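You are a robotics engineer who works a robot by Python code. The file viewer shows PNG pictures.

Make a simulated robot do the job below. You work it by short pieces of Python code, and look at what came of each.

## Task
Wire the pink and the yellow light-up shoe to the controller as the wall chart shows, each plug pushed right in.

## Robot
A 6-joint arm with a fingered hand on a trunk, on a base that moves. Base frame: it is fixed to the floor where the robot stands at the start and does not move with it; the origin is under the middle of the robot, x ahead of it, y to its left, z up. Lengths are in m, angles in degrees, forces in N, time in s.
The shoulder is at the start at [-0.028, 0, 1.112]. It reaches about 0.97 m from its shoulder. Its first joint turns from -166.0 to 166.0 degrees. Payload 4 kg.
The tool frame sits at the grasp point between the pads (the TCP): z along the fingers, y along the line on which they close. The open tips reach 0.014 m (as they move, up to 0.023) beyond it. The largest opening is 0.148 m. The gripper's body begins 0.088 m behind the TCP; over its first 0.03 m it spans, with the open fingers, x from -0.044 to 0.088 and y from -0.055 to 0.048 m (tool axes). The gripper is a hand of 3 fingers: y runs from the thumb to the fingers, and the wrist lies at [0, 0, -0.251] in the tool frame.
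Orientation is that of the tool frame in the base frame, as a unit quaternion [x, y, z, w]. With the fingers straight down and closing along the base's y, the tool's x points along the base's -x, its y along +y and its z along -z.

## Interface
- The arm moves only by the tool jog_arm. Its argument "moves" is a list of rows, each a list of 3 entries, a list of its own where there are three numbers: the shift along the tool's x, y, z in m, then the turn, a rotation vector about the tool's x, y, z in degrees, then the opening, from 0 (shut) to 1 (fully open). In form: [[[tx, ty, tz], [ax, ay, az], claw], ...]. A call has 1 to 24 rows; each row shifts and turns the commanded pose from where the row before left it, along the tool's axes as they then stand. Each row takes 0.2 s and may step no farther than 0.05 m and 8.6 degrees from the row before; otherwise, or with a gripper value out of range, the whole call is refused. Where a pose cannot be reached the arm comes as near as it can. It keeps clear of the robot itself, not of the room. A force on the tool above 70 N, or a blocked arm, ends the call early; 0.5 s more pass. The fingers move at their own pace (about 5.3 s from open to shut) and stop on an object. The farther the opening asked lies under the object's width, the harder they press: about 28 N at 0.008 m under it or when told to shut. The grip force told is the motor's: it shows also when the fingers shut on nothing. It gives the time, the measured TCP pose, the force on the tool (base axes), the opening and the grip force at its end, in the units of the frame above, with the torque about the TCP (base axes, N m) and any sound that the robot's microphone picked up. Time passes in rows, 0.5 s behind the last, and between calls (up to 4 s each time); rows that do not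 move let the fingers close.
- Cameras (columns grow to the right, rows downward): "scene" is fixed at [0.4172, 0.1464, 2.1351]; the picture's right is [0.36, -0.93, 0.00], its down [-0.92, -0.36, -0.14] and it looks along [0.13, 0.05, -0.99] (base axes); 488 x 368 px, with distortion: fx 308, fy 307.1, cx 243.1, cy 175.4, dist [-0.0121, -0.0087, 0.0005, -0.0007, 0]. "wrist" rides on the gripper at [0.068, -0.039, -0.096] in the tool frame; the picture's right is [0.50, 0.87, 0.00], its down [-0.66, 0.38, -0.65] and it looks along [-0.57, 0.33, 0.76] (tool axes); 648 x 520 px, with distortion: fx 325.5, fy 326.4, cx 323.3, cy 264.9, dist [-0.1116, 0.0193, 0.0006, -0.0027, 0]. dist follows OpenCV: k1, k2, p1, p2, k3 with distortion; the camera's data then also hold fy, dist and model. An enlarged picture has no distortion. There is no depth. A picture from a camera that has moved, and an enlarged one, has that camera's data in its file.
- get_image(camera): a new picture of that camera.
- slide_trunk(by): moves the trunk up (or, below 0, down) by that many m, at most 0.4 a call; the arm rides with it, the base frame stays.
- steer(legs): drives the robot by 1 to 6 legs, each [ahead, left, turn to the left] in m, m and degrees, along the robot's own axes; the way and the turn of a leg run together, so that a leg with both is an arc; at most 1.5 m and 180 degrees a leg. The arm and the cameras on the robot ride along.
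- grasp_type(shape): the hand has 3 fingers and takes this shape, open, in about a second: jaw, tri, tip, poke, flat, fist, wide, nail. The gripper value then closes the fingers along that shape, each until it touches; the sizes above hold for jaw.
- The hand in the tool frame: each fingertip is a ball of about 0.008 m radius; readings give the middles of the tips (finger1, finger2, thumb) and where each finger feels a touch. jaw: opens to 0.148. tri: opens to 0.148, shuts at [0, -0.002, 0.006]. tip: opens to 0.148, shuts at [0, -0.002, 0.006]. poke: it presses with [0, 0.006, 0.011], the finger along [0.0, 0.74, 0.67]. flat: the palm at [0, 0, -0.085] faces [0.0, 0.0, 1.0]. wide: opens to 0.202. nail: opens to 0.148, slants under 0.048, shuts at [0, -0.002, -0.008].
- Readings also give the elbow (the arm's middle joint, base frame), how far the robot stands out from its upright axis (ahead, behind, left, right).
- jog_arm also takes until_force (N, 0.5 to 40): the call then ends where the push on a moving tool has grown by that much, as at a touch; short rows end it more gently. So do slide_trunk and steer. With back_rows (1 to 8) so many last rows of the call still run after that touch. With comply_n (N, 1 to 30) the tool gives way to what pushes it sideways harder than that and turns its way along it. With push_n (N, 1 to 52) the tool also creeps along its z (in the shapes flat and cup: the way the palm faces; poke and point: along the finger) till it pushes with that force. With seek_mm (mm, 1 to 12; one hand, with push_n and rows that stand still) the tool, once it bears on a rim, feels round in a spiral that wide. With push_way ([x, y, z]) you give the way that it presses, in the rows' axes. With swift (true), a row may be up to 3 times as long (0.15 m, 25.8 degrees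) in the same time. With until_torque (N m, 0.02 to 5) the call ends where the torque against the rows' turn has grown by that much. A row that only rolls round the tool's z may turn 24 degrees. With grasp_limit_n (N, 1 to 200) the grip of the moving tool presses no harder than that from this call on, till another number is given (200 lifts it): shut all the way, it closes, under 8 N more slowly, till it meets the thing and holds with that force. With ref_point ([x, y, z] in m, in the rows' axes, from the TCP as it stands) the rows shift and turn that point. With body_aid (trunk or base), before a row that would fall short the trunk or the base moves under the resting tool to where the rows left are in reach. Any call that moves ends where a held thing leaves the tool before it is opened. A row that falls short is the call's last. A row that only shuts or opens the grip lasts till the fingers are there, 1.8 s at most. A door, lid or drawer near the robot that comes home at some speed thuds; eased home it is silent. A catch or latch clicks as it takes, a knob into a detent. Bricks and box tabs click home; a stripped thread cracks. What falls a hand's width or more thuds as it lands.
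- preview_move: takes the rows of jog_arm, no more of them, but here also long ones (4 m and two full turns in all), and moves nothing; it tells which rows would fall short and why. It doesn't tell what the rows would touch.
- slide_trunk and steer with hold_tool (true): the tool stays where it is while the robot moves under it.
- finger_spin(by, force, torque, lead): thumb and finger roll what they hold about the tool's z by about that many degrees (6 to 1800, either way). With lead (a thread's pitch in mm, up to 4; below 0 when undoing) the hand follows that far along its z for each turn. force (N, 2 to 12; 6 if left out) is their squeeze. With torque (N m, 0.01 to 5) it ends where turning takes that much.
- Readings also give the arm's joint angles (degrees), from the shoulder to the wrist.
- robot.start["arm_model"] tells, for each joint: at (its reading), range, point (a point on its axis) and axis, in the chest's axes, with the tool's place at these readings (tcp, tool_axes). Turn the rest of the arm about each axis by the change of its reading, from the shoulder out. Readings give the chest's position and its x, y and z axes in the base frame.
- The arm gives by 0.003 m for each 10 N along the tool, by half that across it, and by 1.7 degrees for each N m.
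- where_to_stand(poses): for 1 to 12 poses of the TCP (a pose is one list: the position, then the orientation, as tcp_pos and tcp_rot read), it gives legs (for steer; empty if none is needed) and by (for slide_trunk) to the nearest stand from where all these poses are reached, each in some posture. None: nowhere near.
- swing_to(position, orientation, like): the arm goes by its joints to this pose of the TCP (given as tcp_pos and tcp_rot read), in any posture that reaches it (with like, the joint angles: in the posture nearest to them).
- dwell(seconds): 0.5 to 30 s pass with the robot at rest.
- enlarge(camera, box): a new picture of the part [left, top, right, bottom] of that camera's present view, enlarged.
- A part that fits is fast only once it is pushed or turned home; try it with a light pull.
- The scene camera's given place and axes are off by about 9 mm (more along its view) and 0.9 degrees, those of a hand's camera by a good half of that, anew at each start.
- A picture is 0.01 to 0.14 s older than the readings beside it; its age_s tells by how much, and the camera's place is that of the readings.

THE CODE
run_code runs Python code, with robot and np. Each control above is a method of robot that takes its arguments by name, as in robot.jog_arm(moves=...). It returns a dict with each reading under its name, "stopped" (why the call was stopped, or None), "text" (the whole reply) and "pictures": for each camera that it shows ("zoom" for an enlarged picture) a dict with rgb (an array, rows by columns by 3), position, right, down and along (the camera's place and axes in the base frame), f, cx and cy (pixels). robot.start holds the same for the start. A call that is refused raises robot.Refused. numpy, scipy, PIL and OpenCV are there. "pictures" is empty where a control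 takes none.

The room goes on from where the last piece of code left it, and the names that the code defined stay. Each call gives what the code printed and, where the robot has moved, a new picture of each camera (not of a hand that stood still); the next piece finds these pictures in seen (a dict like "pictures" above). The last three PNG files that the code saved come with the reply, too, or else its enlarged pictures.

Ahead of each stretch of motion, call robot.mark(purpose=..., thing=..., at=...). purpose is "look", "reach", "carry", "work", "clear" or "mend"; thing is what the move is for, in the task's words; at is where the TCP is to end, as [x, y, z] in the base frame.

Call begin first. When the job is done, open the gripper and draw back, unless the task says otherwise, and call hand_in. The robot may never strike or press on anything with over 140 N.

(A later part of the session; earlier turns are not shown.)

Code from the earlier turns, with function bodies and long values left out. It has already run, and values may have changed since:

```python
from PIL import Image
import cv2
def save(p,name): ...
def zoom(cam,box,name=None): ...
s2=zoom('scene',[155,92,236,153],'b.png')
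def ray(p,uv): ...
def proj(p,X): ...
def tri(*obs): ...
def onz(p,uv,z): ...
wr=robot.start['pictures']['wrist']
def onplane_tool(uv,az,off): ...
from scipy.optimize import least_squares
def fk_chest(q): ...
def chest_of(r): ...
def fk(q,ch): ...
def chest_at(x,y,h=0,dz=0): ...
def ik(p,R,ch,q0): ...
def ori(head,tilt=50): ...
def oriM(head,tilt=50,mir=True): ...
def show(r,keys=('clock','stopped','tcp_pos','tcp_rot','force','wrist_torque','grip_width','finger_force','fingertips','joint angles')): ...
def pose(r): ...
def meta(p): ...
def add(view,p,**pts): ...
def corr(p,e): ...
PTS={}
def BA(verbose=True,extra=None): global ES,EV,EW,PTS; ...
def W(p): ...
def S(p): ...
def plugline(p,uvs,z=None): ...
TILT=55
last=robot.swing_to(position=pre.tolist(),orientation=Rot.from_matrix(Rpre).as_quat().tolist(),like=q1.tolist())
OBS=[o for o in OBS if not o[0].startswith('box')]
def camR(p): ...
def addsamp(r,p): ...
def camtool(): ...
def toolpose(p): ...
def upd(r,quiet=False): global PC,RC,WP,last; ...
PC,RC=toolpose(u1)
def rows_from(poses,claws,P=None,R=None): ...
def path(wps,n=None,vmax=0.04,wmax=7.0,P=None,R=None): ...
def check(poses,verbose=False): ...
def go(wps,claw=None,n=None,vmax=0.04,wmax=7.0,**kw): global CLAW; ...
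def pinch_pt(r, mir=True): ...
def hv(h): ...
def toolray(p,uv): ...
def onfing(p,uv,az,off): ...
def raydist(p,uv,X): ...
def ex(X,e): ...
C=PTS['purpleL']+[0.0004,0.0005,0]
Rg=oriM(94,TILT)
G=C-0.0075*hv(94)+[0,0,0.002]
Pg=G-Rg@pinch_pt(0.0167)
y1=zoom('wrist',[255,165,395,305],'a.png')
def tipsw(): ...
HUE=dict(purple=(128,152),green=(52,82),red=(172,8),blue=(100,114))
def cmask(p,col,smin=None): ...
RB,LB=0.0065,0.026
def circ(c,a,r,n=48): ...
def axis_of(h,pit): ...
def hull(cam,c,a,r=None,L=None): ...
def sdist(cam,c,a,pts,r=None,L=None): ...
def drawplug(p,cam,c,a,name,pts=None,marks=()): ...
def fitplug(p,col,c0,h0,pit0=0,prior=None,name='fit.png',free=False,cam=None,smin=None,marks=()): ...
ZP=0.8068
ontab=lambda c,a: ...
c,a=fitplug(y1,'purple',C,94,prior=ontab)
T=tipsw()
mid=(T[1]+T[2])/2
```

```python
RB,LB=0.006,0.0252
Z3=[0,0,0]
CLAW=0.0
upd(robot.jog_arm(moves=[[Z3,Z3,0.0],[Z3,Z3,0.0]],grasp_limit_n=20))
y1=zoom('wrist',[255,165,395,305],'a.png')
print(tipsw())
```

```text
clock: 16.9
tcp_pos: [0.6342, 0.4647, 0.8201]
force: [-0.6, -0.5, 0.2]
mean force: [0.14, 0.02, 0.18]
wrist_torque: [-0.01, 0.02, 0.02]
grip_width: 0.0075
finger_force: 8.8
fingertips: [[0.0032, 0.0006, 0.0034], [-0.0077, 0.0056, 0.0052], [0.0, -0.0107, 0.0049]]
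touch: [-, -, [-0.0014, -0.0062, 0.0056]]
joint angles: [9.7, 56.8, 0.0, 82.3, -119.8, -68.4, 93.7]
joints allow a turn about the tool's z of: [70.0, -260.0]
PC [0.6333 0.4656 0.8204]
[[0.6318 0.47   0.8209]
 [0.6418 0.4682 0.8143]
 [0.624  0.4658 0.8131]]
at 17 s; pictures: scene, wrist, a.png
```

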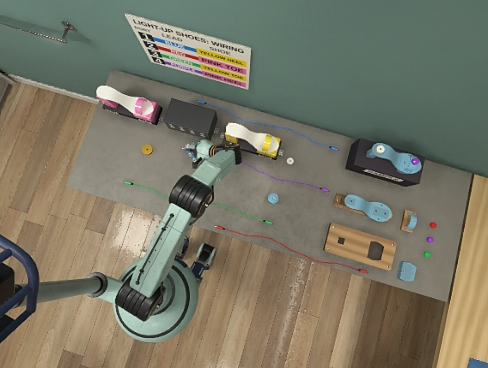

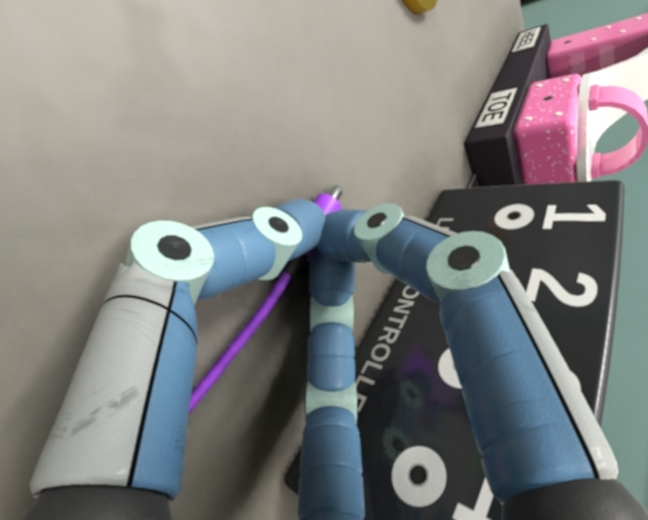

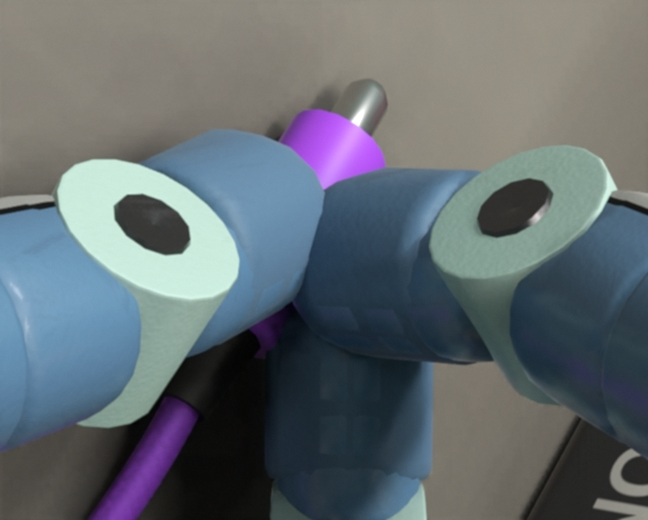

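```python
y2=zoom('scene',[158,118,239,179],'b.png')
y3=zoom('wrist',[265,175,373,290],'a.png')
print(S(y2)['f'],proj(S(y2),tipsw()))
for z in (0.8065,0.809,0.812):
    plugline(W(y1),[(183,405),(368,99)],z)
print(PC+RC@np.array([-0.0014, -0.0062, 0.0056]))
im=Image.open('b.png').crop((120,130,260,240)).resize((840,660),Image.BICUBIC);im.save('b.png')
```

```text
1855.4 [[177.1526 185.5612]
 [186.027  176.1047]
 [180.3654 199.7714]]
[[0.6347 0.4517 0.8065]
 [0.6271 0.4947 0.8065]] [0.0437] heading 99.95472860254736
[[0.633  0.4504 0.809 ]
 [0.6257 0.4923 0.809 ]] [0.0425] heading 99.9547286025473
[[0.631  0.4489 0.812 ]
 [0.6239 0.4895 0.812 ]] [0.0412] heading 99.95472860254725
[0.6285 0.4673 0.8136]
at 17 s; pictures: a.png, b.png
```

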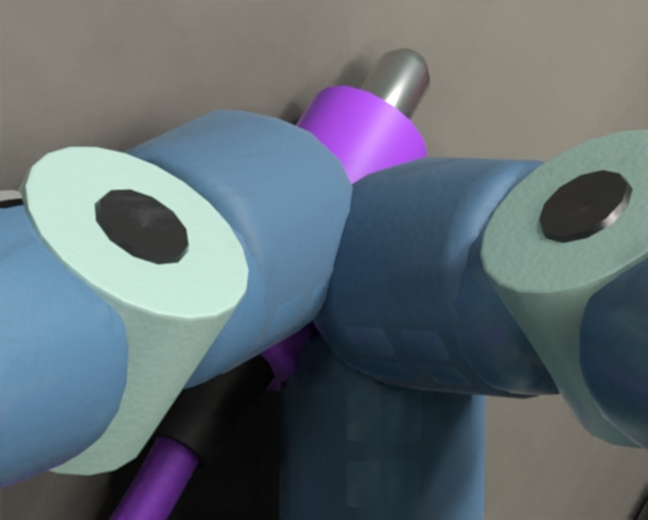

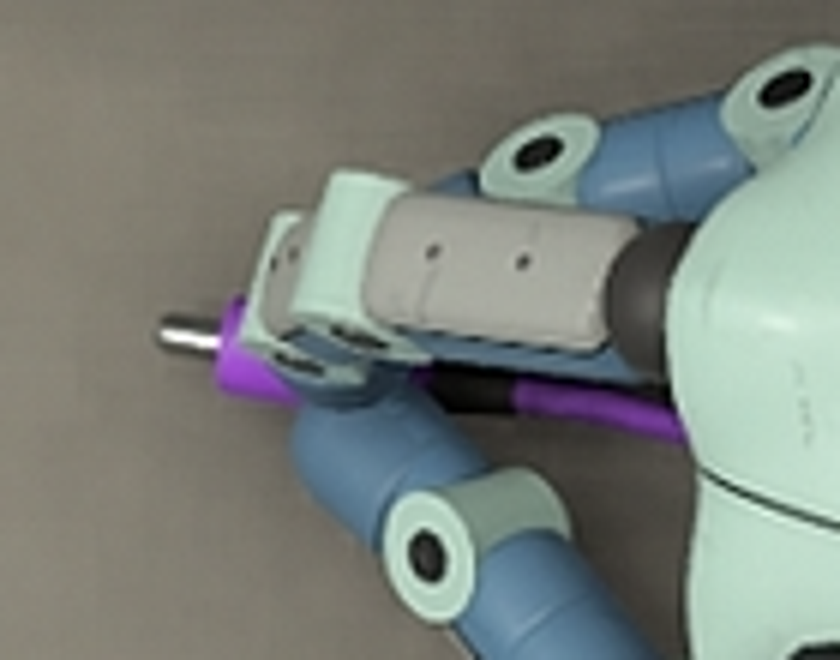

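```python
print(tri((W(y1),(368,99)),(S(y2),(149.25,185.4))),tri((W(y1),(183,405)),(S(y2),(205.4,195.9))))
print('before',[onz(S(s2),uv,0.8068) for uv in [(226,352),(170,336)]], c+a*(LB/2+0.0072),c-a*(LB/2+0.01))
for uvs in [[(374,72),(428,90)],[(298,123),(427,156)]]:
    d=[ray(W(y3),uv)[1] for uv in uvs];print(np.arccos(d[0]@d[1]))
print(W(y3)['position'],y3['f'])
```

```text
(array([0.6264, 0.4927, 0.8084]), [0.0004, 0.0004]) (array([0.634 , 0.451 , 0.8076]), [0.0001, 0.0001])
before [array([0.6355, 0.4498, 0.8068]), array([0.6322, 0.4931, 0.8068])] [0.6338 0.4941 0.8054] [0.6362 0.4518 0.806 ]
0.03799420889435609
0.08958777062572021
[0.5714 0.4036 0.9025] 1460.1
at 17 s; pictures: none, as the robot has not moved
```

```python
r=robot.get_image(camera='wrist');print(r['text'])
upd(robot.dwell(seconds=0.5));print(tipsw())
y3=zoom('wrist',[265,175,373,290],'a.png')
```

```text
taken
clock: 17.4
tcp_pos: [0.6342, 0.4647, 0.8201]
force: [-0.9, 0.6, 0.3]
mean force: [-0.15, 0.02, 0.27]
wrist_torque: [-0.02, 0.01, 0.0]
grip_width: 0.0076
finger_force: 9.0
fingertips: [[0.0032, 0.0006, 0.0034], [-0.0077, 0.0056, 0.0052], [0.0, -0.0107, 0.0049]]
touch: [-, -, [-0.0023, -0.0067, 0.0058]]
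joint angles: [9.7, 56.8, 0.0, 82.4, -119.8, -68.4, 93.7]
PC [0.6334 0.4655 0.8203]
[[0.6319 0.4699 0.8209]
 [0.6419 0.4681 0.8142]
 [0.6241 0.4656 0.8131]]
at 17 s; pictures: scene, wrist, a.png
```

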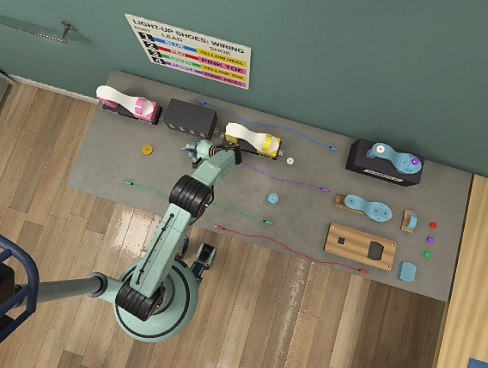

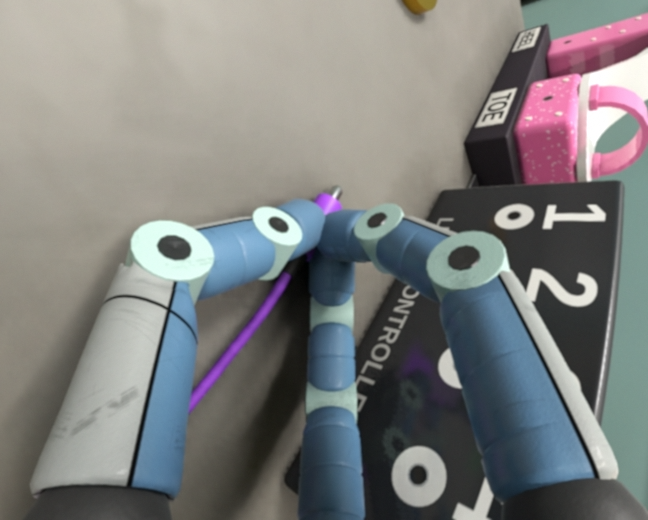

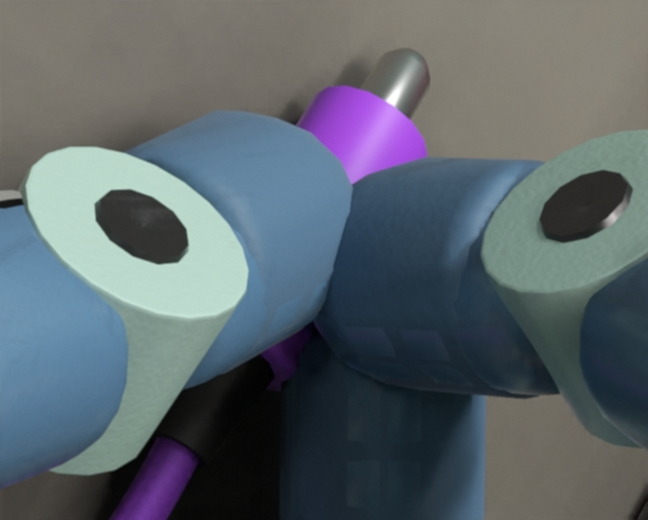

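```python
robot.mark(purpose='carry',thing='purple lead, left plug to port 4',at=[0.66,0.419,0.868])
go([(PC+[-0.003,0,0.025],RC)],vmax=0.008)
print(tipsw())
y3=zoom('wrist',[265,175,373,290],'a.png')
```

```text
rows 6 ik err 0.0 max dq 0.9 min [  10.   53.    0.   83. -120.  -69.   94.] max [  10.   56.    0.   85. -120.  -68.   94.]
clock: 18.4
tcp_pos: [0.6315, 0.4644, 0.8389]
force: [-0.1, 1.0, -0.5]
wrist_torque: [0.03, -0.03, 0.02]
grip_width: 0.0002
finger_force: 19.6
fingertips: [[0.0038, 0.0023, 0.0055], [-0.0079, 0.0038, 0.0066], [0.0004, -0.0084, 0.0067]]
joint angles: [9.9, 54.3, 0.0, 84.1, -120.2, -68.9, 94.3]
joints allow a turn about the tool's z of: [70.0, -260.0]
stopped in row 4: the held thing left the tool; the commanded pose is now the measured one
PC [0.6308 0.4653 0.8384]
err [ 0.0004 -0.0002 -0.0069] [-0.0642  0.0793 -0.0499]
[[0.6303 0.4723 0.8389]
 [0.6379 0.4683 0.8306]
 [0.6231 0.4679 0.8314]]
at 18 s; pictures: scene, wrist, a.png
```

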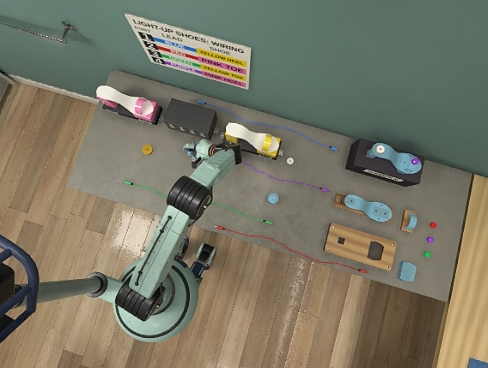

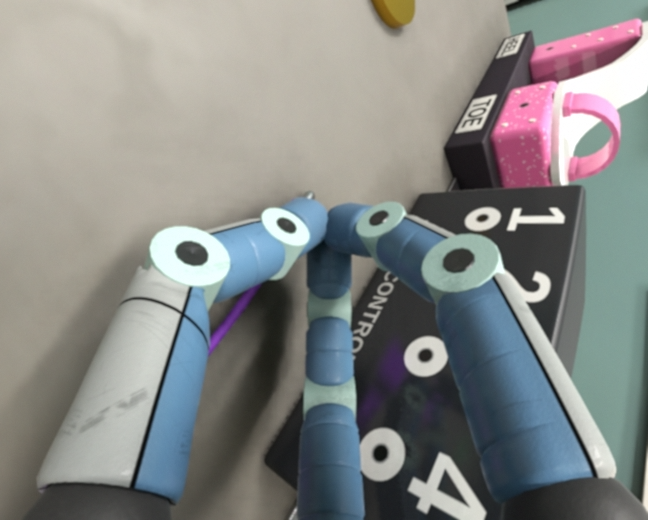

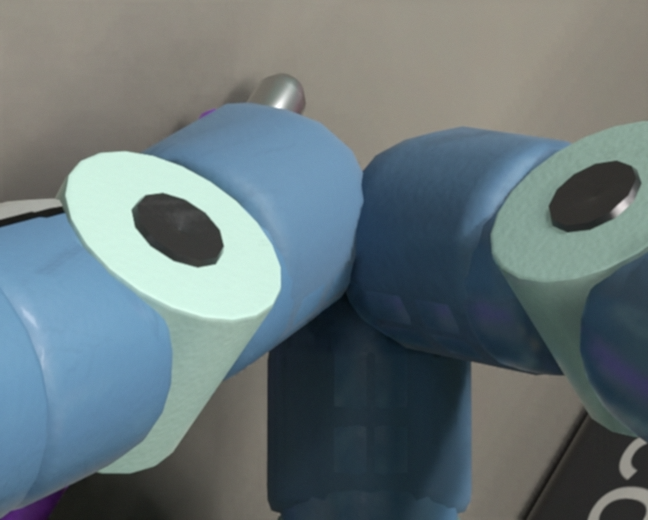

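```python
robot.mark(purpose='mend',thing='purple lead, left plug',at=[0.632,0.466,0.82])
go([(PC+[0.0005,0,-0.003],oriM(95,TILT))],claw=0.17,n=5)
print(tipsw())
y1=zoom('wrist',[245,165,385,305],'a.png')
c,a=fitplug(y1,'purple',C,97,prior=ontab)
```

```text
rows 5 ik err 0.0 max dq 0.5 min [  10.   54.    0.   83. -121.  -70.   94.] max [  10.   55.    0.   84. -120.  -69.   95.]
clock: 19.9
tcp_pos: [0.6316, 0.4659, 0.8356]
force: [0.4, -0.6, 0.9]
wrist_torque: [0.0, 0.03, 0.06]
grip_width: 0.0248
finger_force: 0.0
fingertips: [[0.0179, 0.0117, 0.0062], [-0.018, 0.0098, 0.0063], [0.0003, -0.021, 0.0062]]
joint angles: [9.8, 55.2, 0.0, 83.1, -120.3, -69.6, 94.3]
joints allow a turn about the tool's z of: [70.0, -260.0]
PC [0.6308 0.465  0.8359]
err [-0.0005 -0.0003  0.0005] [ 0.1506 -0.1593 -0.0575]
[[0.6304 0.4823 0.8499]
 [0.6483 0.4656 0.8236]
 [0.6126 0.4627 0.8239]]
plug c [0.6287 0.4735 0.8075] head 101.0 pitch 0.3 [] med|d| 0.31 n 281
at 20 s; pictures: scene, wrist, a.png, fit.png
```

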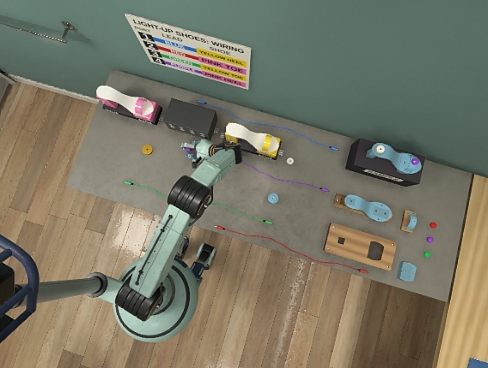

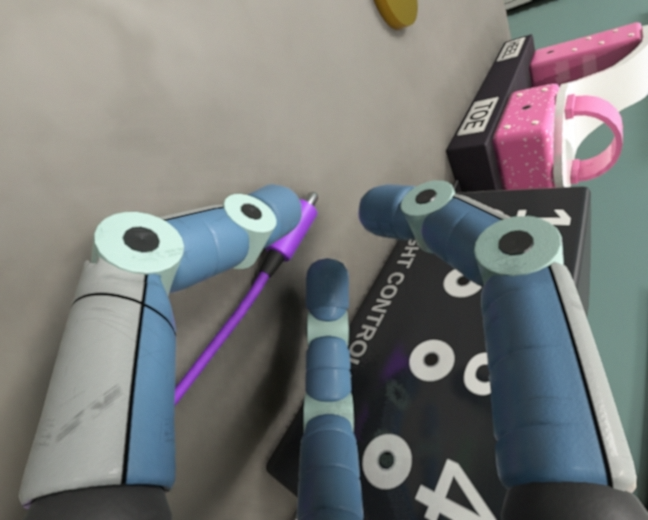

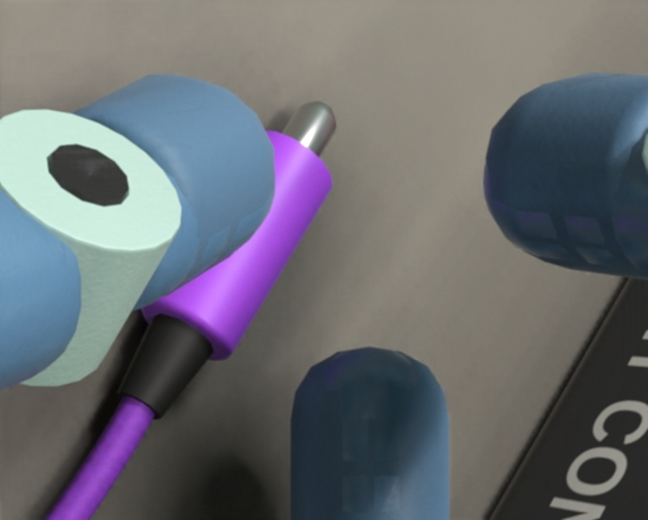

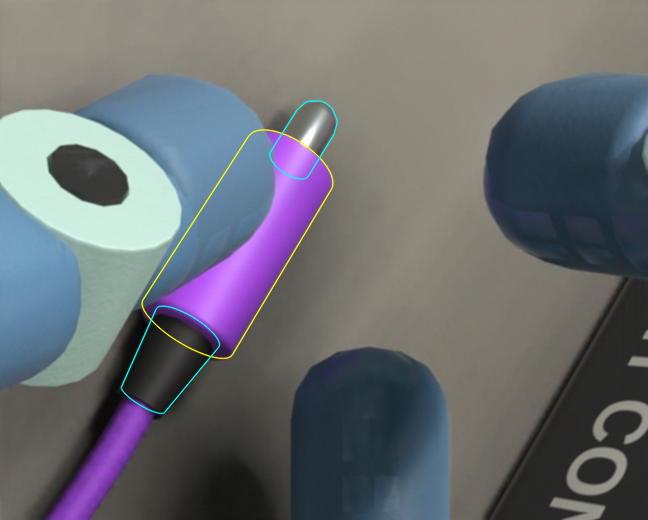

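```python
ZP=0.8075
Rg=oriM(96,TILT)
G=c-0.0075*a;G[2]=0.8095
Pg=G-Rg@pinch_pt(0.0167);print(Pg)
go([(Pg+[0,0,0.006],Rg),(Pg+[0,0,-0.004],Rg)],claw=0.15,vmax=0.004,until_force=3)
print(tipsw())
CLAW=0.017/0.148
upd(robot.jog_arm(moves=[[(RC.T@np.array([0,0,-0.001])).tolist(),Z3,CLAW],[Z3,Z3,CLAW],[Z3,Z3,CLAW]]));print(tipsw())
y1=zoom('wrist',[265,170,385,290],'a.png')
c,a=fitplug(y1,'purple',c,97,prior=ontab,marks=tipsw())
```

```text
[0.6301 0.4661 0.8198]
rows 8 ik err 0.0 max dq 0.6 min [  10.   55.    0.   81. -121.  -70.   94.] max [  10.   58.    0.   83. -120.  -70.   94.]
clock: 21.8
tcp_pos: [0.6314, 0.4654, 0.8209]
force: [0.3, -0.2, 0.6]
wrist_torque: [0.0, -0.03, 0.0]
grip_width: 0.0218
finger_force: 0.1
fingertips: [[0.0169, 0.0088, 0.0055], [-0.0165, 0.009, 0.0062], [0.0004, -0.0191, 0.0061]]
touch: [-, -, [-0.0056, -0.0193, 0.0158]]
joint angles: [9.6, 57.5, 0.0, 81.0, -121.2, -70.0, 94.2]
joints allow a turn about the tool's z of: [70.0, -260.0]
stopped in row 7: the force on the tool changed by as much as was asked; the commanded pose now lies on the row's line, as far along as the tool got
PC [0.6311 0.4668 0.8206]
err [0.001  0.0008 0.0049] [0.0171 0.1754 0.1296]
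[[0.6287 0.4821 0.8331]
 [0.6471 0.468  0.809 ]
 [0.6145 0.4648 0.8096]]
clock: 22.9
tcp_pos: [0.6316, 0.4661, 0.8207]
force: [0.1, -0.9, 3.3]
mean force: [0.35, 0.03, 1.72]
wrist_torque: [0.0, -0.02, -0.05]
grip_width: 0.0149
finger_force: 2.2
fingertips: [[0.0086, 0.0033, 0.0029], [-0.0084, 0.0061, 0.0034], [0.0005, -0.0112, 0.004]]
touch: [-, [-0.0091, 0.0005, 0.0081], [-0.0047, -0.0084, 0.0074]]
joint angles: [9.6, 57.4, 0.0, 81.2, -121.2, -69.9, 94.0]
joints allow a turn about the tool's z of: [70.0, -260.0]
PC [0.6307 0.4654 0.8214]
[[0.6285 0.4728 0.8272]
 [0.6401 0.4668 0.816 ]
 [0.6207 0.4646 0.8149]]
plug c [0.6266 0.4738 0.8075] head 107.4 pitch -0.1 [] med|d| 0.41 n 181
at 23 s; pictures: scene, wrist, a.png, fit.png
```

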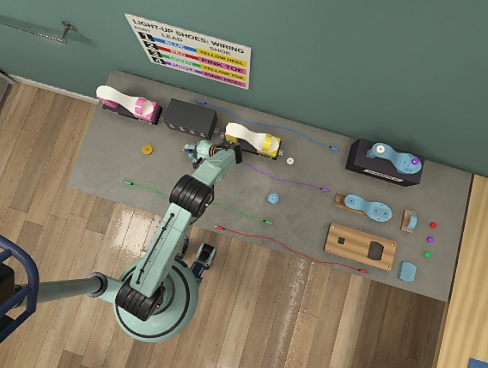

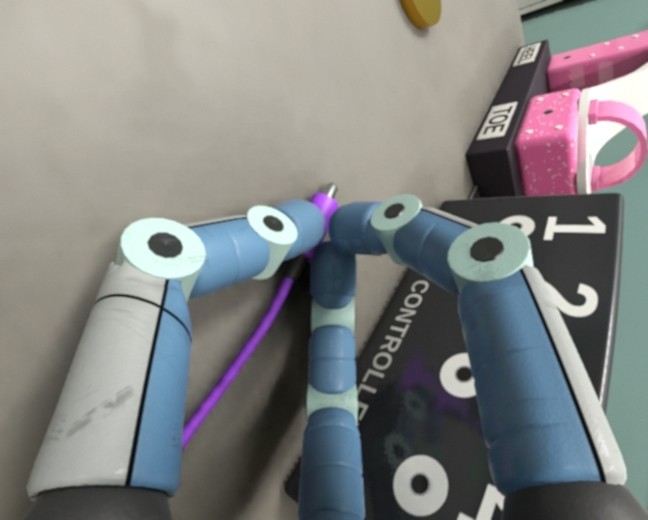

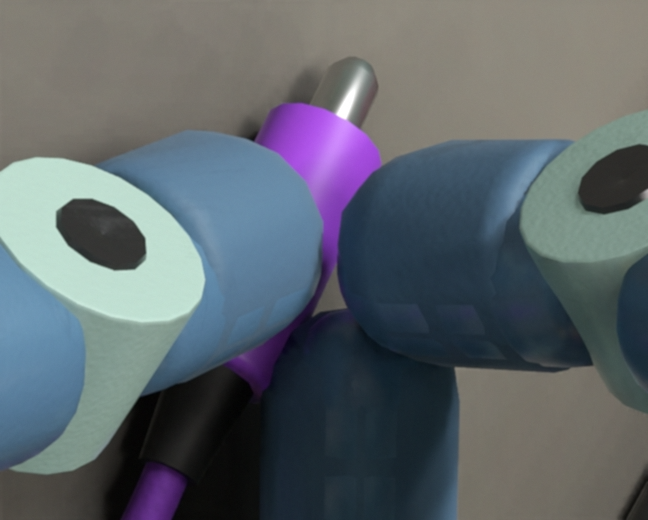

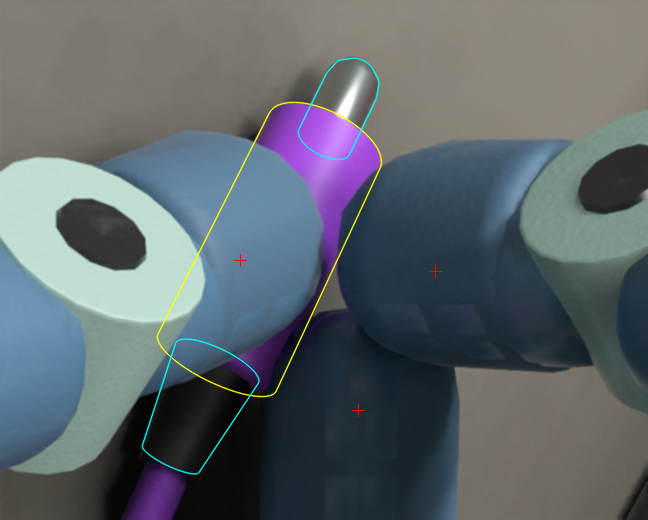

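```python
data=[('open',(579,144),(617,232),(77,139),(48,230),[0.0711,0.0405,0.0059],[-0.0001,-0.0825,0.0062]),
('34',(436,192),(529,239),(239,207),(126,236),[0.0212,0.0118,0.006],[-0.0003,-0.0232,0.0053]),
('23',(424,196),(514,243),(254,212),(145,240),[0.0167,0.0094,0.0069],[-0.0004,-0.0183,0.0068]),
('curl',(395,210),(486,249),(272,222),(165,245),[0.0086,0.0033,0.0029],[0.0005,-0.0112,0.004]),
('shut9',(376,220),(463,257),(277,226),(175,247),[0.0032,0.0006,0.0034],[0,-0.0107,0.0049]),
('shut20',(379,218),(458,260),(286,226),(191,252),[0.0038,0.0023,0.0055],[0.0004,-0.0084,0.0067])]
for n,a1,a2,b1,b2,t1,t3 in data:
    out=[]
    for (u,v,az,t) in((a1,a2,30,t1),(b1,b2,-90,t3)):
        d=onfing(wr,u,az,0.0095);m=onfing(wr,v,az,0.0105);tt=np.array([np.hypot(t[0],t[1]),t[2]])
        out.append('tip %s dist %s mid %s L %.4f L2 %.4f slant %.0f'%(tt,d[:2],m[:2],np.linalg.norm(tt-d[:2]),np.linalg.norm(m[:2]-d[:2]),np.degrees(np.arctan2(d[0]-tt[0],tt[1]-d[1]))))
    print(n,'\n  f1',out[0],'\n  th',out[1])
y2=zoom('scene',[158,118,239,179])
Image.fromarray(y2['rgb']).crop((120,130,260,240)).resize((840,660),Image.BICUBIC).save('b.png')
y3=zoom('wrist',[275,200,383,330],'a.png')
r=robot.dwell(seconds=0.5);upd(r)
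```

```text
open 
  f1 tip [0.0818 0.0059] dist [ 0.0795 -0.0146] mid [ 0.0677 -0.0475] L 0.0206 L2 0.0349 slant -7 
  th tip [0.0825 0.0062] dist [ 0.0803 -0.0168] mid [ 0.0677 -0.0485] L 0.0231 L2 0.0342 slant -6
34 
  f1 tip [0.0243 0.006 ] dist [ 0.0408 -0.008 ] mid [ 0.0533 -0.0406] L 0.0217 L2 0.0349 slant 50 
  th tip [0.0232 0.0053] dist [ 0.0367 -0.0143] mid [ 0.0558 -0.0425] L 0.0238 L2 0.0340 slant 34
23 
  f1 tip [0.0192 0.0069] dist [ 0.0372 -0.0073] mid [ 0.0503 -0.0401] L 0.0230 L2 0.0353 slant 52 
  th tip [0.0183 0.0068] dist [ 0.0322 -0.0134] mid [ 0.0523 -0.0415] L 0.0246 L2 0.0345 slant 35
curl 
  f1 tip [0.0092 0.0029] dist [ 0.0276 -0.0079] mid [ 0.0445 -0.0387] L 0.0213 L2 0.0352 slant 60 
  th tip [0.0112 0.004 ] dist [ 0.0264 -0.0142] mid [ 0.0484 -0.0406] L 0.0237 L2 0.0343 slant 40
shut9 
  f1 tip [0.0033 0.0034] dist [ 0.021  -0.0086] mid [ 0.0393 -0.0384] L 0.0215 L2 0.0349 slant 56 
  th tip [0.0107 0.0049] dist [ 0.0247 -0.015 ] mid [ 0.0464 -0.04  ] L 0.0243 L2 0.0331 slant 35
shut20 
  f1 tip [0.0044 0.0055] dist [ 0.0221 -0.0083] mid [ 0.038  -0.0387] L 0.0224 L2 0.0343 slant 52 
  th tip [0.0084 0.0067] dist [ 0.0219 -0.013 ] mid [ 0.0429 -0.0396] L 0.0239 L2 0.0339 slant 34
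clock: 23.4
tcp_pos: [0.6305, 0.4658, 0.8207]
force: [1.4, 1.3, 1.8]
mean force: [0.3, -0.17, 1.63]
wrist_torque: [0.01, 0.02, 0.01]
grip_width: 0.0163
finger_force: 0.1
fingertips: [[0.0123, 0.0074, 0.0053], [-0.0117, 0.0079, 0.0054], [0.0007, -0.0153, 0.0053]]
touch: [-, [-0.0115, 0.0009, 0.0067], -]
joint angles: [9.7, 57.5, 0.0, 81.1, -121.2, -69.9, 93.9]
PC [0.6295 0.4649 0.8203]
at 24 s; pictures: scene, wrist, b.png, a.png
```

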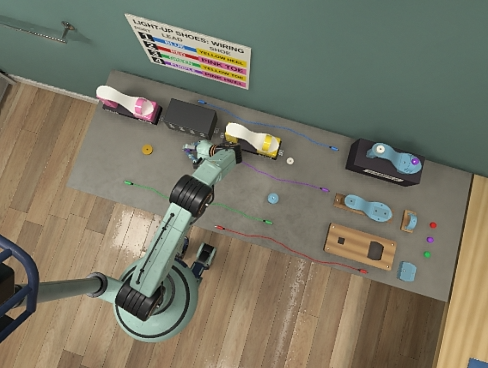

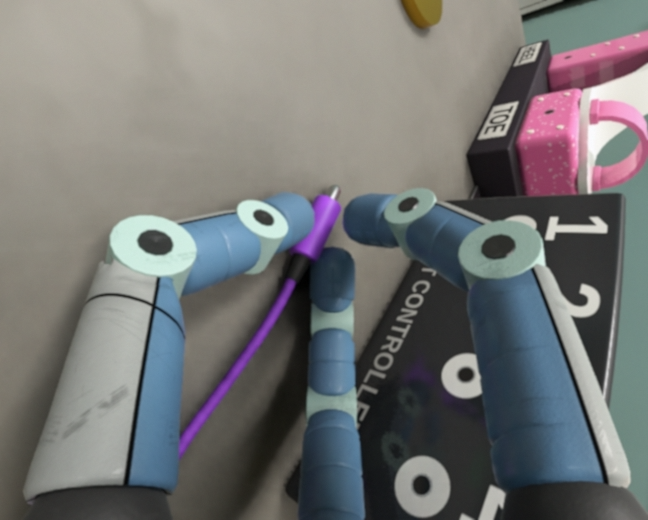

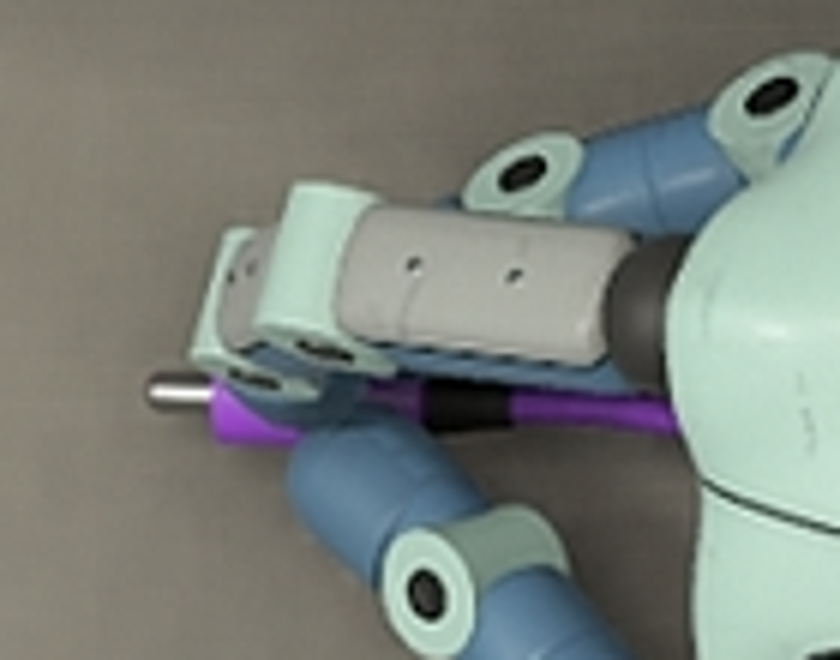

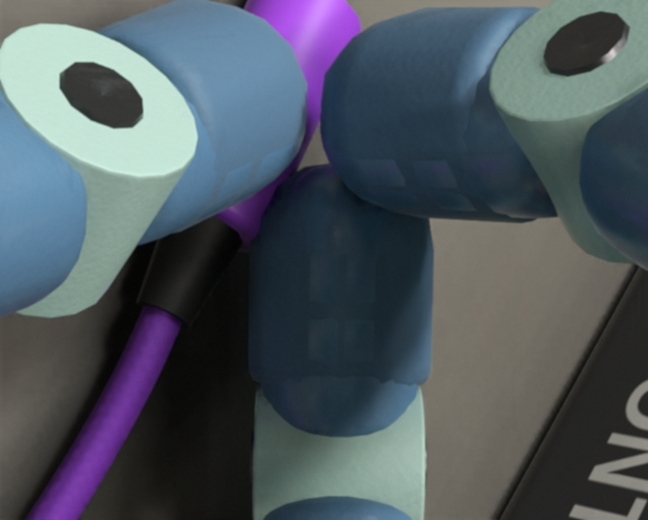

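```python
robot.mark(purpose='mend',thing='purple lead, left plug',at=[0.60,0.465,0.87])
go([(PC+[-0.002,0,0.02],oriM(98,50)),([0.60,0.465,0.87],oriM(105,30))],claw=0.3,vmax=0.02,wmax=5)
upd(robot.grasp_type(shape='nail'));CLAW=1.0
print(last['text'])
```

```text
rows 8 ik err 0.0 max dq 4.1 min [   2.   40.    0.   82. -143.  -69.   94.] max [  10.   56.    0.   93. -122.  -54.  108.]
clock: 25.7
tcp_pos: [0.6018, 0.4662, 0.8677]
force: [-0.1, 0.6, 0.1]
wrist_torque: [-0.01, -0.01, 0.01]
grip_width: 0.0458
finger_force: 0.0
fingertips: [[0.0265, 0.0152, 0.006], [-0.0258, 0.0152, 0.0061], [-0.0002, -0.0315, 0.0063]]
joint angles: [1.6, 40.1, 0.0, 92.8, -143.5, -54.2, 107.7]
joints allow a turn about the tool's z of: [60.0, -280.0]
PC [0.6003 0.4666 0.8689]
err [ 0.0003  0.0016 -0.0011] [-0.0755  0.0249  0.1119]
clock: 26.6
tcp_pos: [0.602, 0.466, 0.8677]
force: [0.1, 0.2, 0.8]
wrist_torque: [-0.02, 0.0, 0.03]
grip_width: 0.1385
finger_force: 0.0
fingertips: [[0.0698, 0.0399, 0.0057], [-0.0697, 0.0402, 0.007], [0.0001, -0.081, 0.0065]]
joint angles: [1.6, 40.2, 0.0, 92.8, -143.5, -54.2, 107.8]
PC [0.6007 0.4664 0.8688]
clock: 26.6
tcp_pos: [0.602, 0.466, 0.8677]
tcp_rot: [0.369, 0.893, 0.205, -0.158]
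force: [0.1, 0.2, 0.8]
wrist_torque: [-0.02, 0.0, 0.03]
grip_width: 0.1385
finger_force: 0.0
shape: nail
fingertips: [[0.0698, 0.0399, 0.0057], [-0.0697, 0.0402, 0.007], [0.0001, -0.081, 0.0065]]
joint angles: [1.6, 40.2, 0.0, 92.8, -143.5, -54.2, 107.8]
elbow: [0.3881, 0.3551, 1.3304]
trunk travel left (down, up): [-0.263, 0.054]
robot x, y, heading: [0.1088, 0.3588, 0.3]
stands out: [0.583, 0.286, 0.343, 0.26]
chest position: [0.0535, 0.3578, 1.1155]
chest axes: [[0.9895, 0.0059, -0.1442], [-0.0059, 1.0, 0.0], [0.1442, 0.0009, 0.9895]]
at 27 s; pictures: scene, wrist
```

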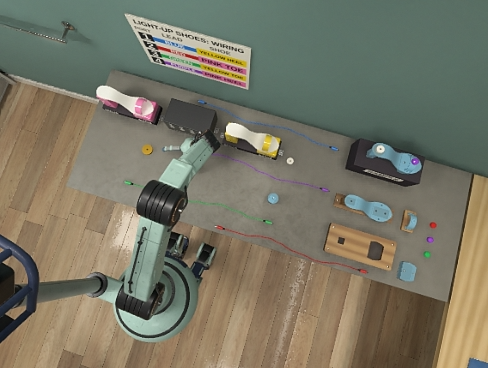

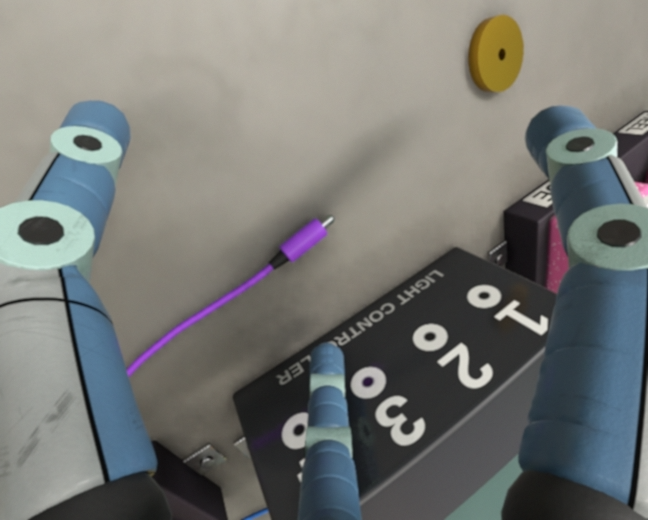

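```python
n0=zoom('wrist',[330,240,560,460]);n0b=zoom('wrist',[245,190,365,290])
ZP=0.806
c,a=fitplug(n0b,'purple',c,107,prior=ontab,name=None)
go([(np.array([0.626,0.466,0.84]),oriM(106,30))],claw=0.16,n=19)
print(tipsw())
y1=zoom('wrist',[180,170,480,410],'a.png')
y2=zoom('scene',[158,118,239,179],'b.png')
save(n0,'c.png')
```

```text
plug c [0.6238 0.4734 0.8071] head 102.2 pitch -1.4 [] med|d| 0.54 n 509
rows 19 ik err 0.0 max dq 0.5 min [   2.   40.    0.   86. -144.  -55.  108.] max [   2.   46.    0.   93. -143.  -54.  108.]
clock: 33.0
tcp_pos: [0.6269, 0.4661, 0.8398]
force: [0.4, 0.2, -1.1]
wrist_torque: [0.04, 0.0, 0.01]
grip_width: 0.0236
finger_force: 0.1
fingertips: [[0.017, 0.0102, -0.0087], [-0.0169, 0.0093, -0.0085], [0.0, -0.0209, -0.008]]
joint angles: [1.6, 46.4, 0.0, 85.3, -144.2, -55.5, 108.4]
joints allow a turn about the tool's z of: [60.0, -280.0]
PC [0.6262 0.4653 0.8409]
err [ 0.0002 -0.0007  0.0009] [-0.0816  0.145  -0.4039]
[[0.6231 0.4778 0.8584]
 [0.6456 0.4573 0.8433]
 [0.6123 0.4479 0.8427]]
at 33 s; pictures: scene, wrist, a.png, b.png, c.png
```

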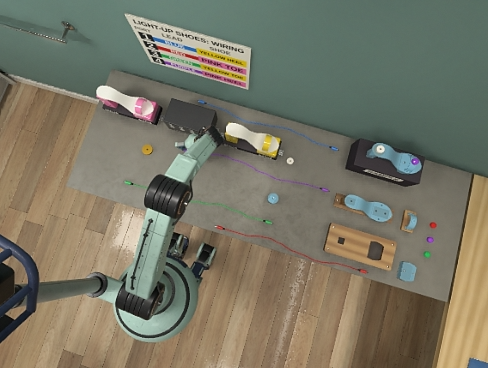

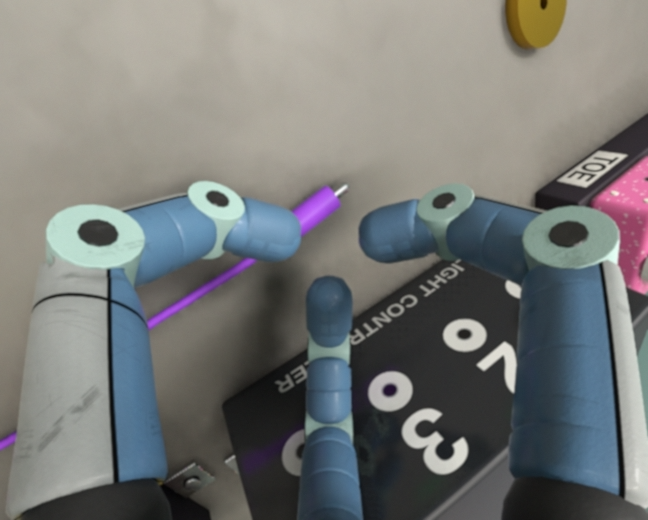

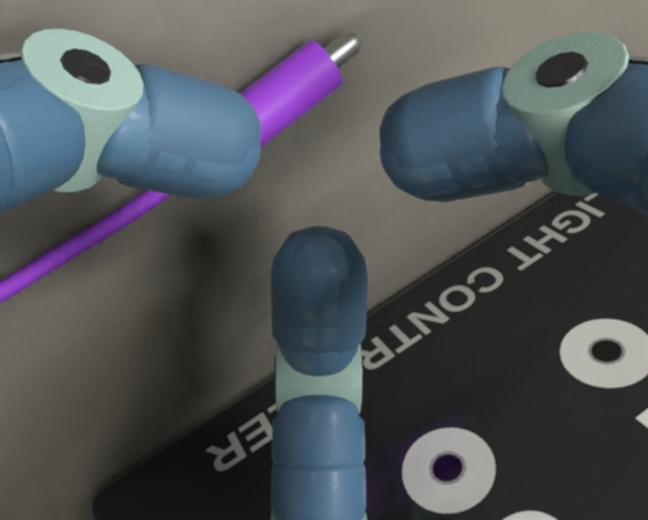

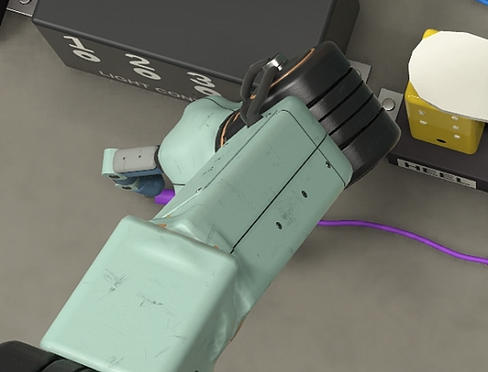

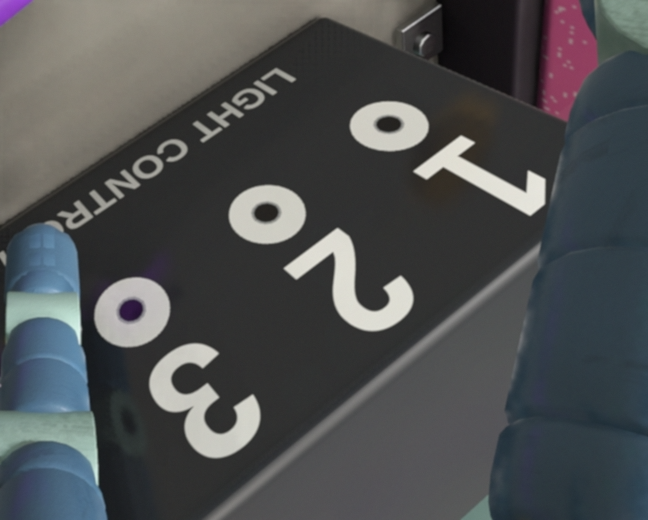

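```python
def fing(n,a1,a2,b1,b2):
    t1,_,t3=last['fingertips']
    for nm,(u,v,az,t) in zip(('f1','th'),((a1,a2,30,t1),(b1,b2,-90,t3))):
        d=onfing(wr,u,az,0.0095);m=onfing(wr,v,az,0.0105);tt=np.array([np.hypot(t[0],t[1]),t[2]])
        print(n,nm,'tip %s dist %s mid %s L %.4f L2 %.4f slant %.0f'%(tt,d[:2],m[:2],np.linalg.norm(tt-d[:2]),np.linalg.norm(m[:2]-d[:2]),np.degrees(np.arctan2(d[0]-tt[0],tt[1]-d[1]))))
fing('nail',(444,201),(568,234),(217,199),(98,233))
add('w4',n0,port1=(389,125),port2=(267,213),port3=(132,311),screwL=(423,45))
add('w5',y1,port2=(606,352),port3=(448,469))
BA(False,ex)
for k in ['port1','port2','port3','port4']: print(k,PTS[k])
c,a=fitplug(n0b,'purple',c,102,prior=ontab,name='a.png')
c,a=fitplug(y1,'purple',c,102,prior=ontab,name='b.png')
```

```text
nail f1 tip [ 0.0198 -0.0087] dist [ 0.0418 -0.0137] mid [ 0.0605 -0.0432] L 0.0225 L2 0.0350 slant 77
nail th tip [ 0.0209 -0.008 ] dist [ 0.0433 -0.0151] mid [ 0.0608 -0.0445] L 0.0235 L2 0.0342 slant 72
EW [-0.0036  0.002   0.0037 -0.0066  0.0035 -0.0053] +- [0.001  0.0008 0.0009 0.0017 0.0019 0.0028]
ES [ 0.0074  0.003  -0.0122  0.007   0.0091  0.0134]
rms 2.615007955695994 worst [('screwL', 'w1', np.float64(25.3)), ('screwL', 'w4', np.float64(2.0)), ('ptoe', 'S', np.float64(1.5)), ('screwP', 'w1', np.float64(1.5)), ('screwR', 'w0', np.float64(1.4))]
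port1 [0.6921 0.558  0.8559]
port2 [0.6955 0.5127 0.8555]
port3 [0.6981 0.4666 0.8559]
port4 [0.7015 0.4205 0.8553]
plug c [0.6239 0.473  0.8071] head 102.1 pitch -1.5 [] med|d| 0.46 n 509
plug c [0.6242 0.4729 0.8065] head 103.2 pitch 0.0 [] med|d| 0.67 n 205
at 33 s; pictures: a.png, b.png
```

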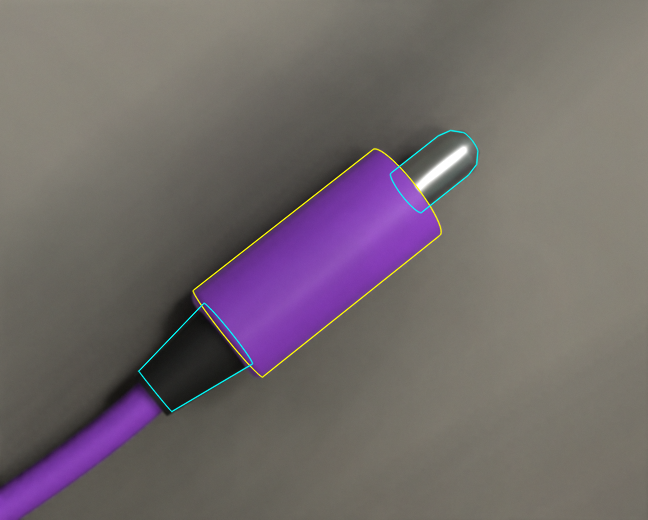

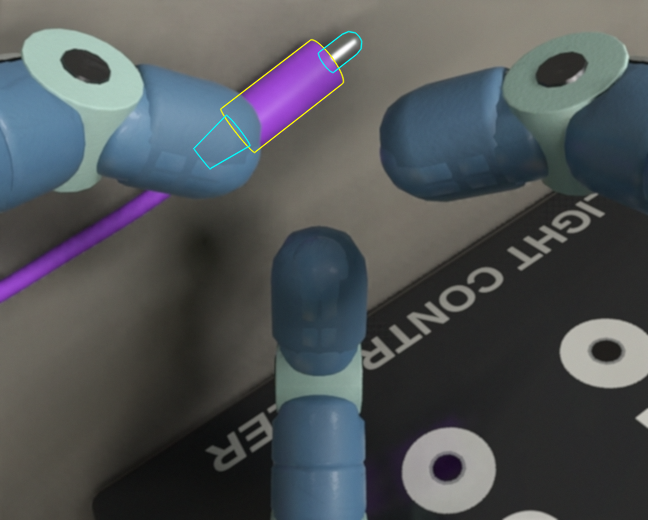

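```python
OBS=[o for o in OBS if o[0]!='screwL'];BA(False,ex)
ZP=0.8065
def pinch_pt(r,mir=True,z=-0.0083):
    return np.array([-0.866*0.5*r,-0.5*0.5*r,z]) if mir else np.array([0,0.5*r,z])
Rg=oriM(101.5,36)
G=c-0.0075*a;G[2]=0.810
Pg=G-Rg@pinch_pt(0.016);print(Pg)
robot.mark(purpose='reach',thing='purple lead, left plug',at=Pg.tolist())
go([(Pg+[0,0,0.016],Rg)],claw=0.14,vmax=0.008,wmax=3)
go([(Pg+[0,0,-0.004],Rg)],vmax=0.004,until_force=3)
print(tipsw())
y1=zoom('wrist',[245,180,405,320],'a.png')
c1,a1=fitplug(y1,'purple',c,102,prior=ontab,marks=tipsw())
```

```text
EW [-0.0036  0.0019  0.0037 -0.0068  0.0035 -0.0058] +- [0.001  0.0008 0.0009 0.0017 0.0019 0.0028]
ES [ 0.0074  0.0032 -0.0123  0.0072  0.0092  0.0131]
rms 0.5207742699163691 worst [('screwP', 'w1', np.float64(1.6)), ('ptoe', 'S', np.float64(1.5)), ('screwR', 'w0', np.float64(1.3)), ('port1', 'w2', np.float64(1.2)), ('screwP', 'w0', np.float64(1.2))]
[0.6236 0.4767 0.808 ]
rows 5 ik err 0.0 max dq 3.3 min [   2.   46.    0.   86. -144.  -56.  104.] max [   3.   49.    0.   87. -136.  -55.  108.]
clock: 34.3
tcp_pos: [0.6253, 0.4773, 0.8235]
force: [0.0, -0.4, -0.3]
wrist_torque: [0.02, 0.01, -0.01]
grip_width: 0.0204
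finger_force: 0.0
fingertips: [[0.0159, 0.0098, -0.0079], [-0.0157, 0.0094, -0.0076], [0.0001, -0.0172, -0.0082]]
joint angles: [2.8, 49.1, 0.0, 86.3, -135.7, -55.6, 103.5]
joints allow a turn about the tool's z of: [60.0, -270.0]
PC [0.6245 0.4763 0.824 ]
err [ 0.0008 -0.0005  0.0001] [-0.0025 -0.4659  0.3959]
rows 8 ik err 0.0 max dq 0.4 min [   3.   49.    0.   86. -136.  -56.  103.] max [   3.   51.    0.   87. -135.  -55.  103.]
clock: 36.3
tcp_pos: [0.6234, 0.4776, 0.8085]
force: [0.2, -0.5, 2.2]
wrist_torque: [-0.04, 0.04, -0.01]
grip_width: 0.0203
finger_force: 0.2
fingertips: [[0.0159, 0.0098, -0.0079], [-0.0157, 0.0094, -0.0076], [0.0001, -0.0172, -0.0082]]
touch: [-, -, [-0.0041, -0.0425, -0.0076]]
joint angles: [2.7, 50.6, 0.0, 86.0, -135.2, -54.6, 103.2]
joints allow a turn about the tool's z of: [70.0, -270.0]
stopped in row 7: the force on the tool changed by as much as was asked; the commanded pose now lies on the row's line, as far along as the tool got
PC [0.6242 0.4773 0.8092]
err [0.0006 0.0006 0.0053] [-0.1929 -0.063  -0.1437]
[[0.6226 0.4878 0.8266]
 [0.6422 0.4691 0.8102]
 [0.6118 0.4629 0.8109]]
plug c [0.6248 0.4728 0.8074] head 102.4 pitch -0.9 [] med|d| 0.33 n 447
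at 36 s; pictures: scene, wrist, a.png, fit.png
```

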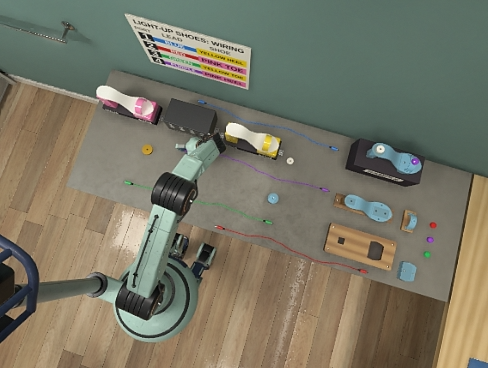

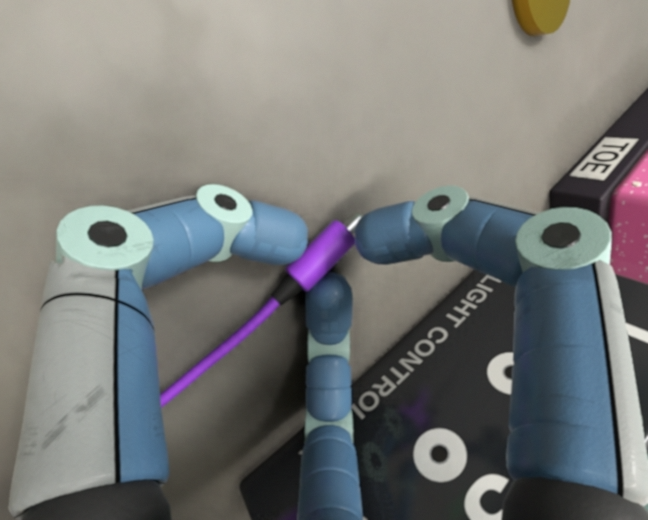

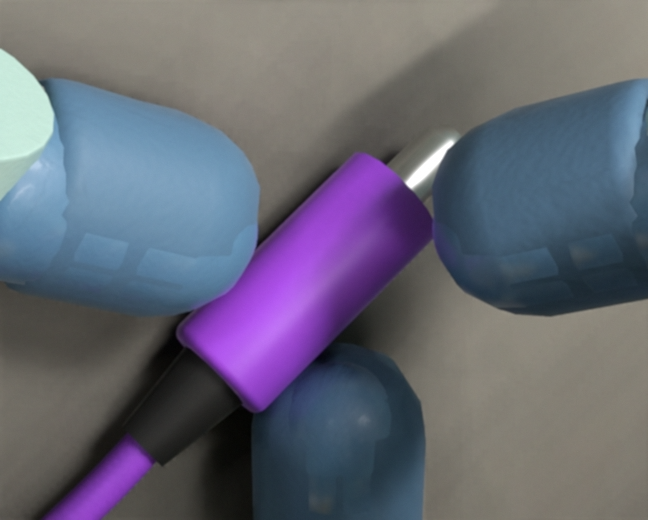

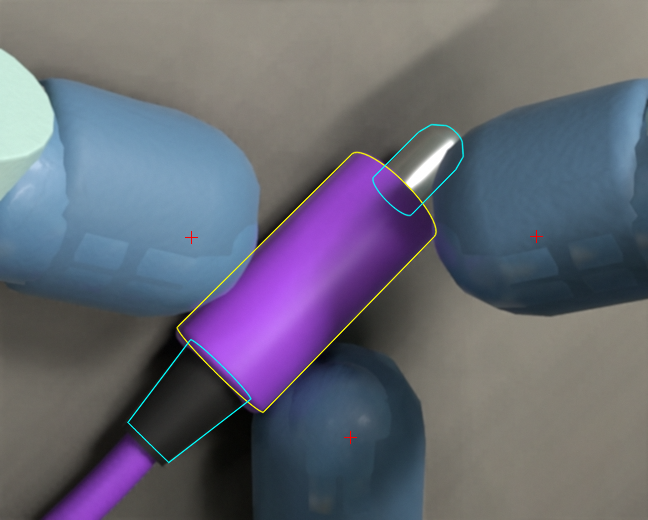

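```python
CLAW=0.0
dn=lambda d:(RC.T@np.array([0,0,-d])).tolist()
upd(robot.jog_arm(moves=[[dn(0.0005),Z3,0.0],[dn(0.0007),Z3,0.0],[Z3,Z3,0.0],[Z3,Z3,0.0],[Z3,Z3,0.0],[Z3,Z3,0.0]],grasp_limit_n=7));print(tipsw())
y1=zoom('wrist',[245,180,405,320],'a.png')
```

```text
clock: 38.7
tcp_pos: [0.6224, 0.4769, 0.8088]
force: [0.5, -0.2, 3.2]
mean force: [-0.02, 0.18, 2.52]
wrist_torque: [-0.02, 0.0, -0.06]
grip_width: 0.0087
finger_force: 7.4
fingertips: [[0.006, 0.0043, -0.0111], [-0.0116, 0.0077, -0.0086], [-0.0005, -0.013, -0.0077]]
touch: [[0.0007, 0.0015, -0.004], [-0.0097, 0.0022, -0.0008], [-0.0052, -0.0086, -0.0015]]
joint angles: [2.8, 50.7, 0.0, 85.9, -135.1, -54.6, 102.9]
joints allow a turn about the tool's z of: [70.0, -270.0]
PC [0.6237 0.4757 0.8079]
[[0.6245 0.4753 0.8212]
 [0.6379 0.4683 0.8113]
 [0.6149 0.4636 0.8101]]
at 39 s; pictures: scene, wrist, a.png
```

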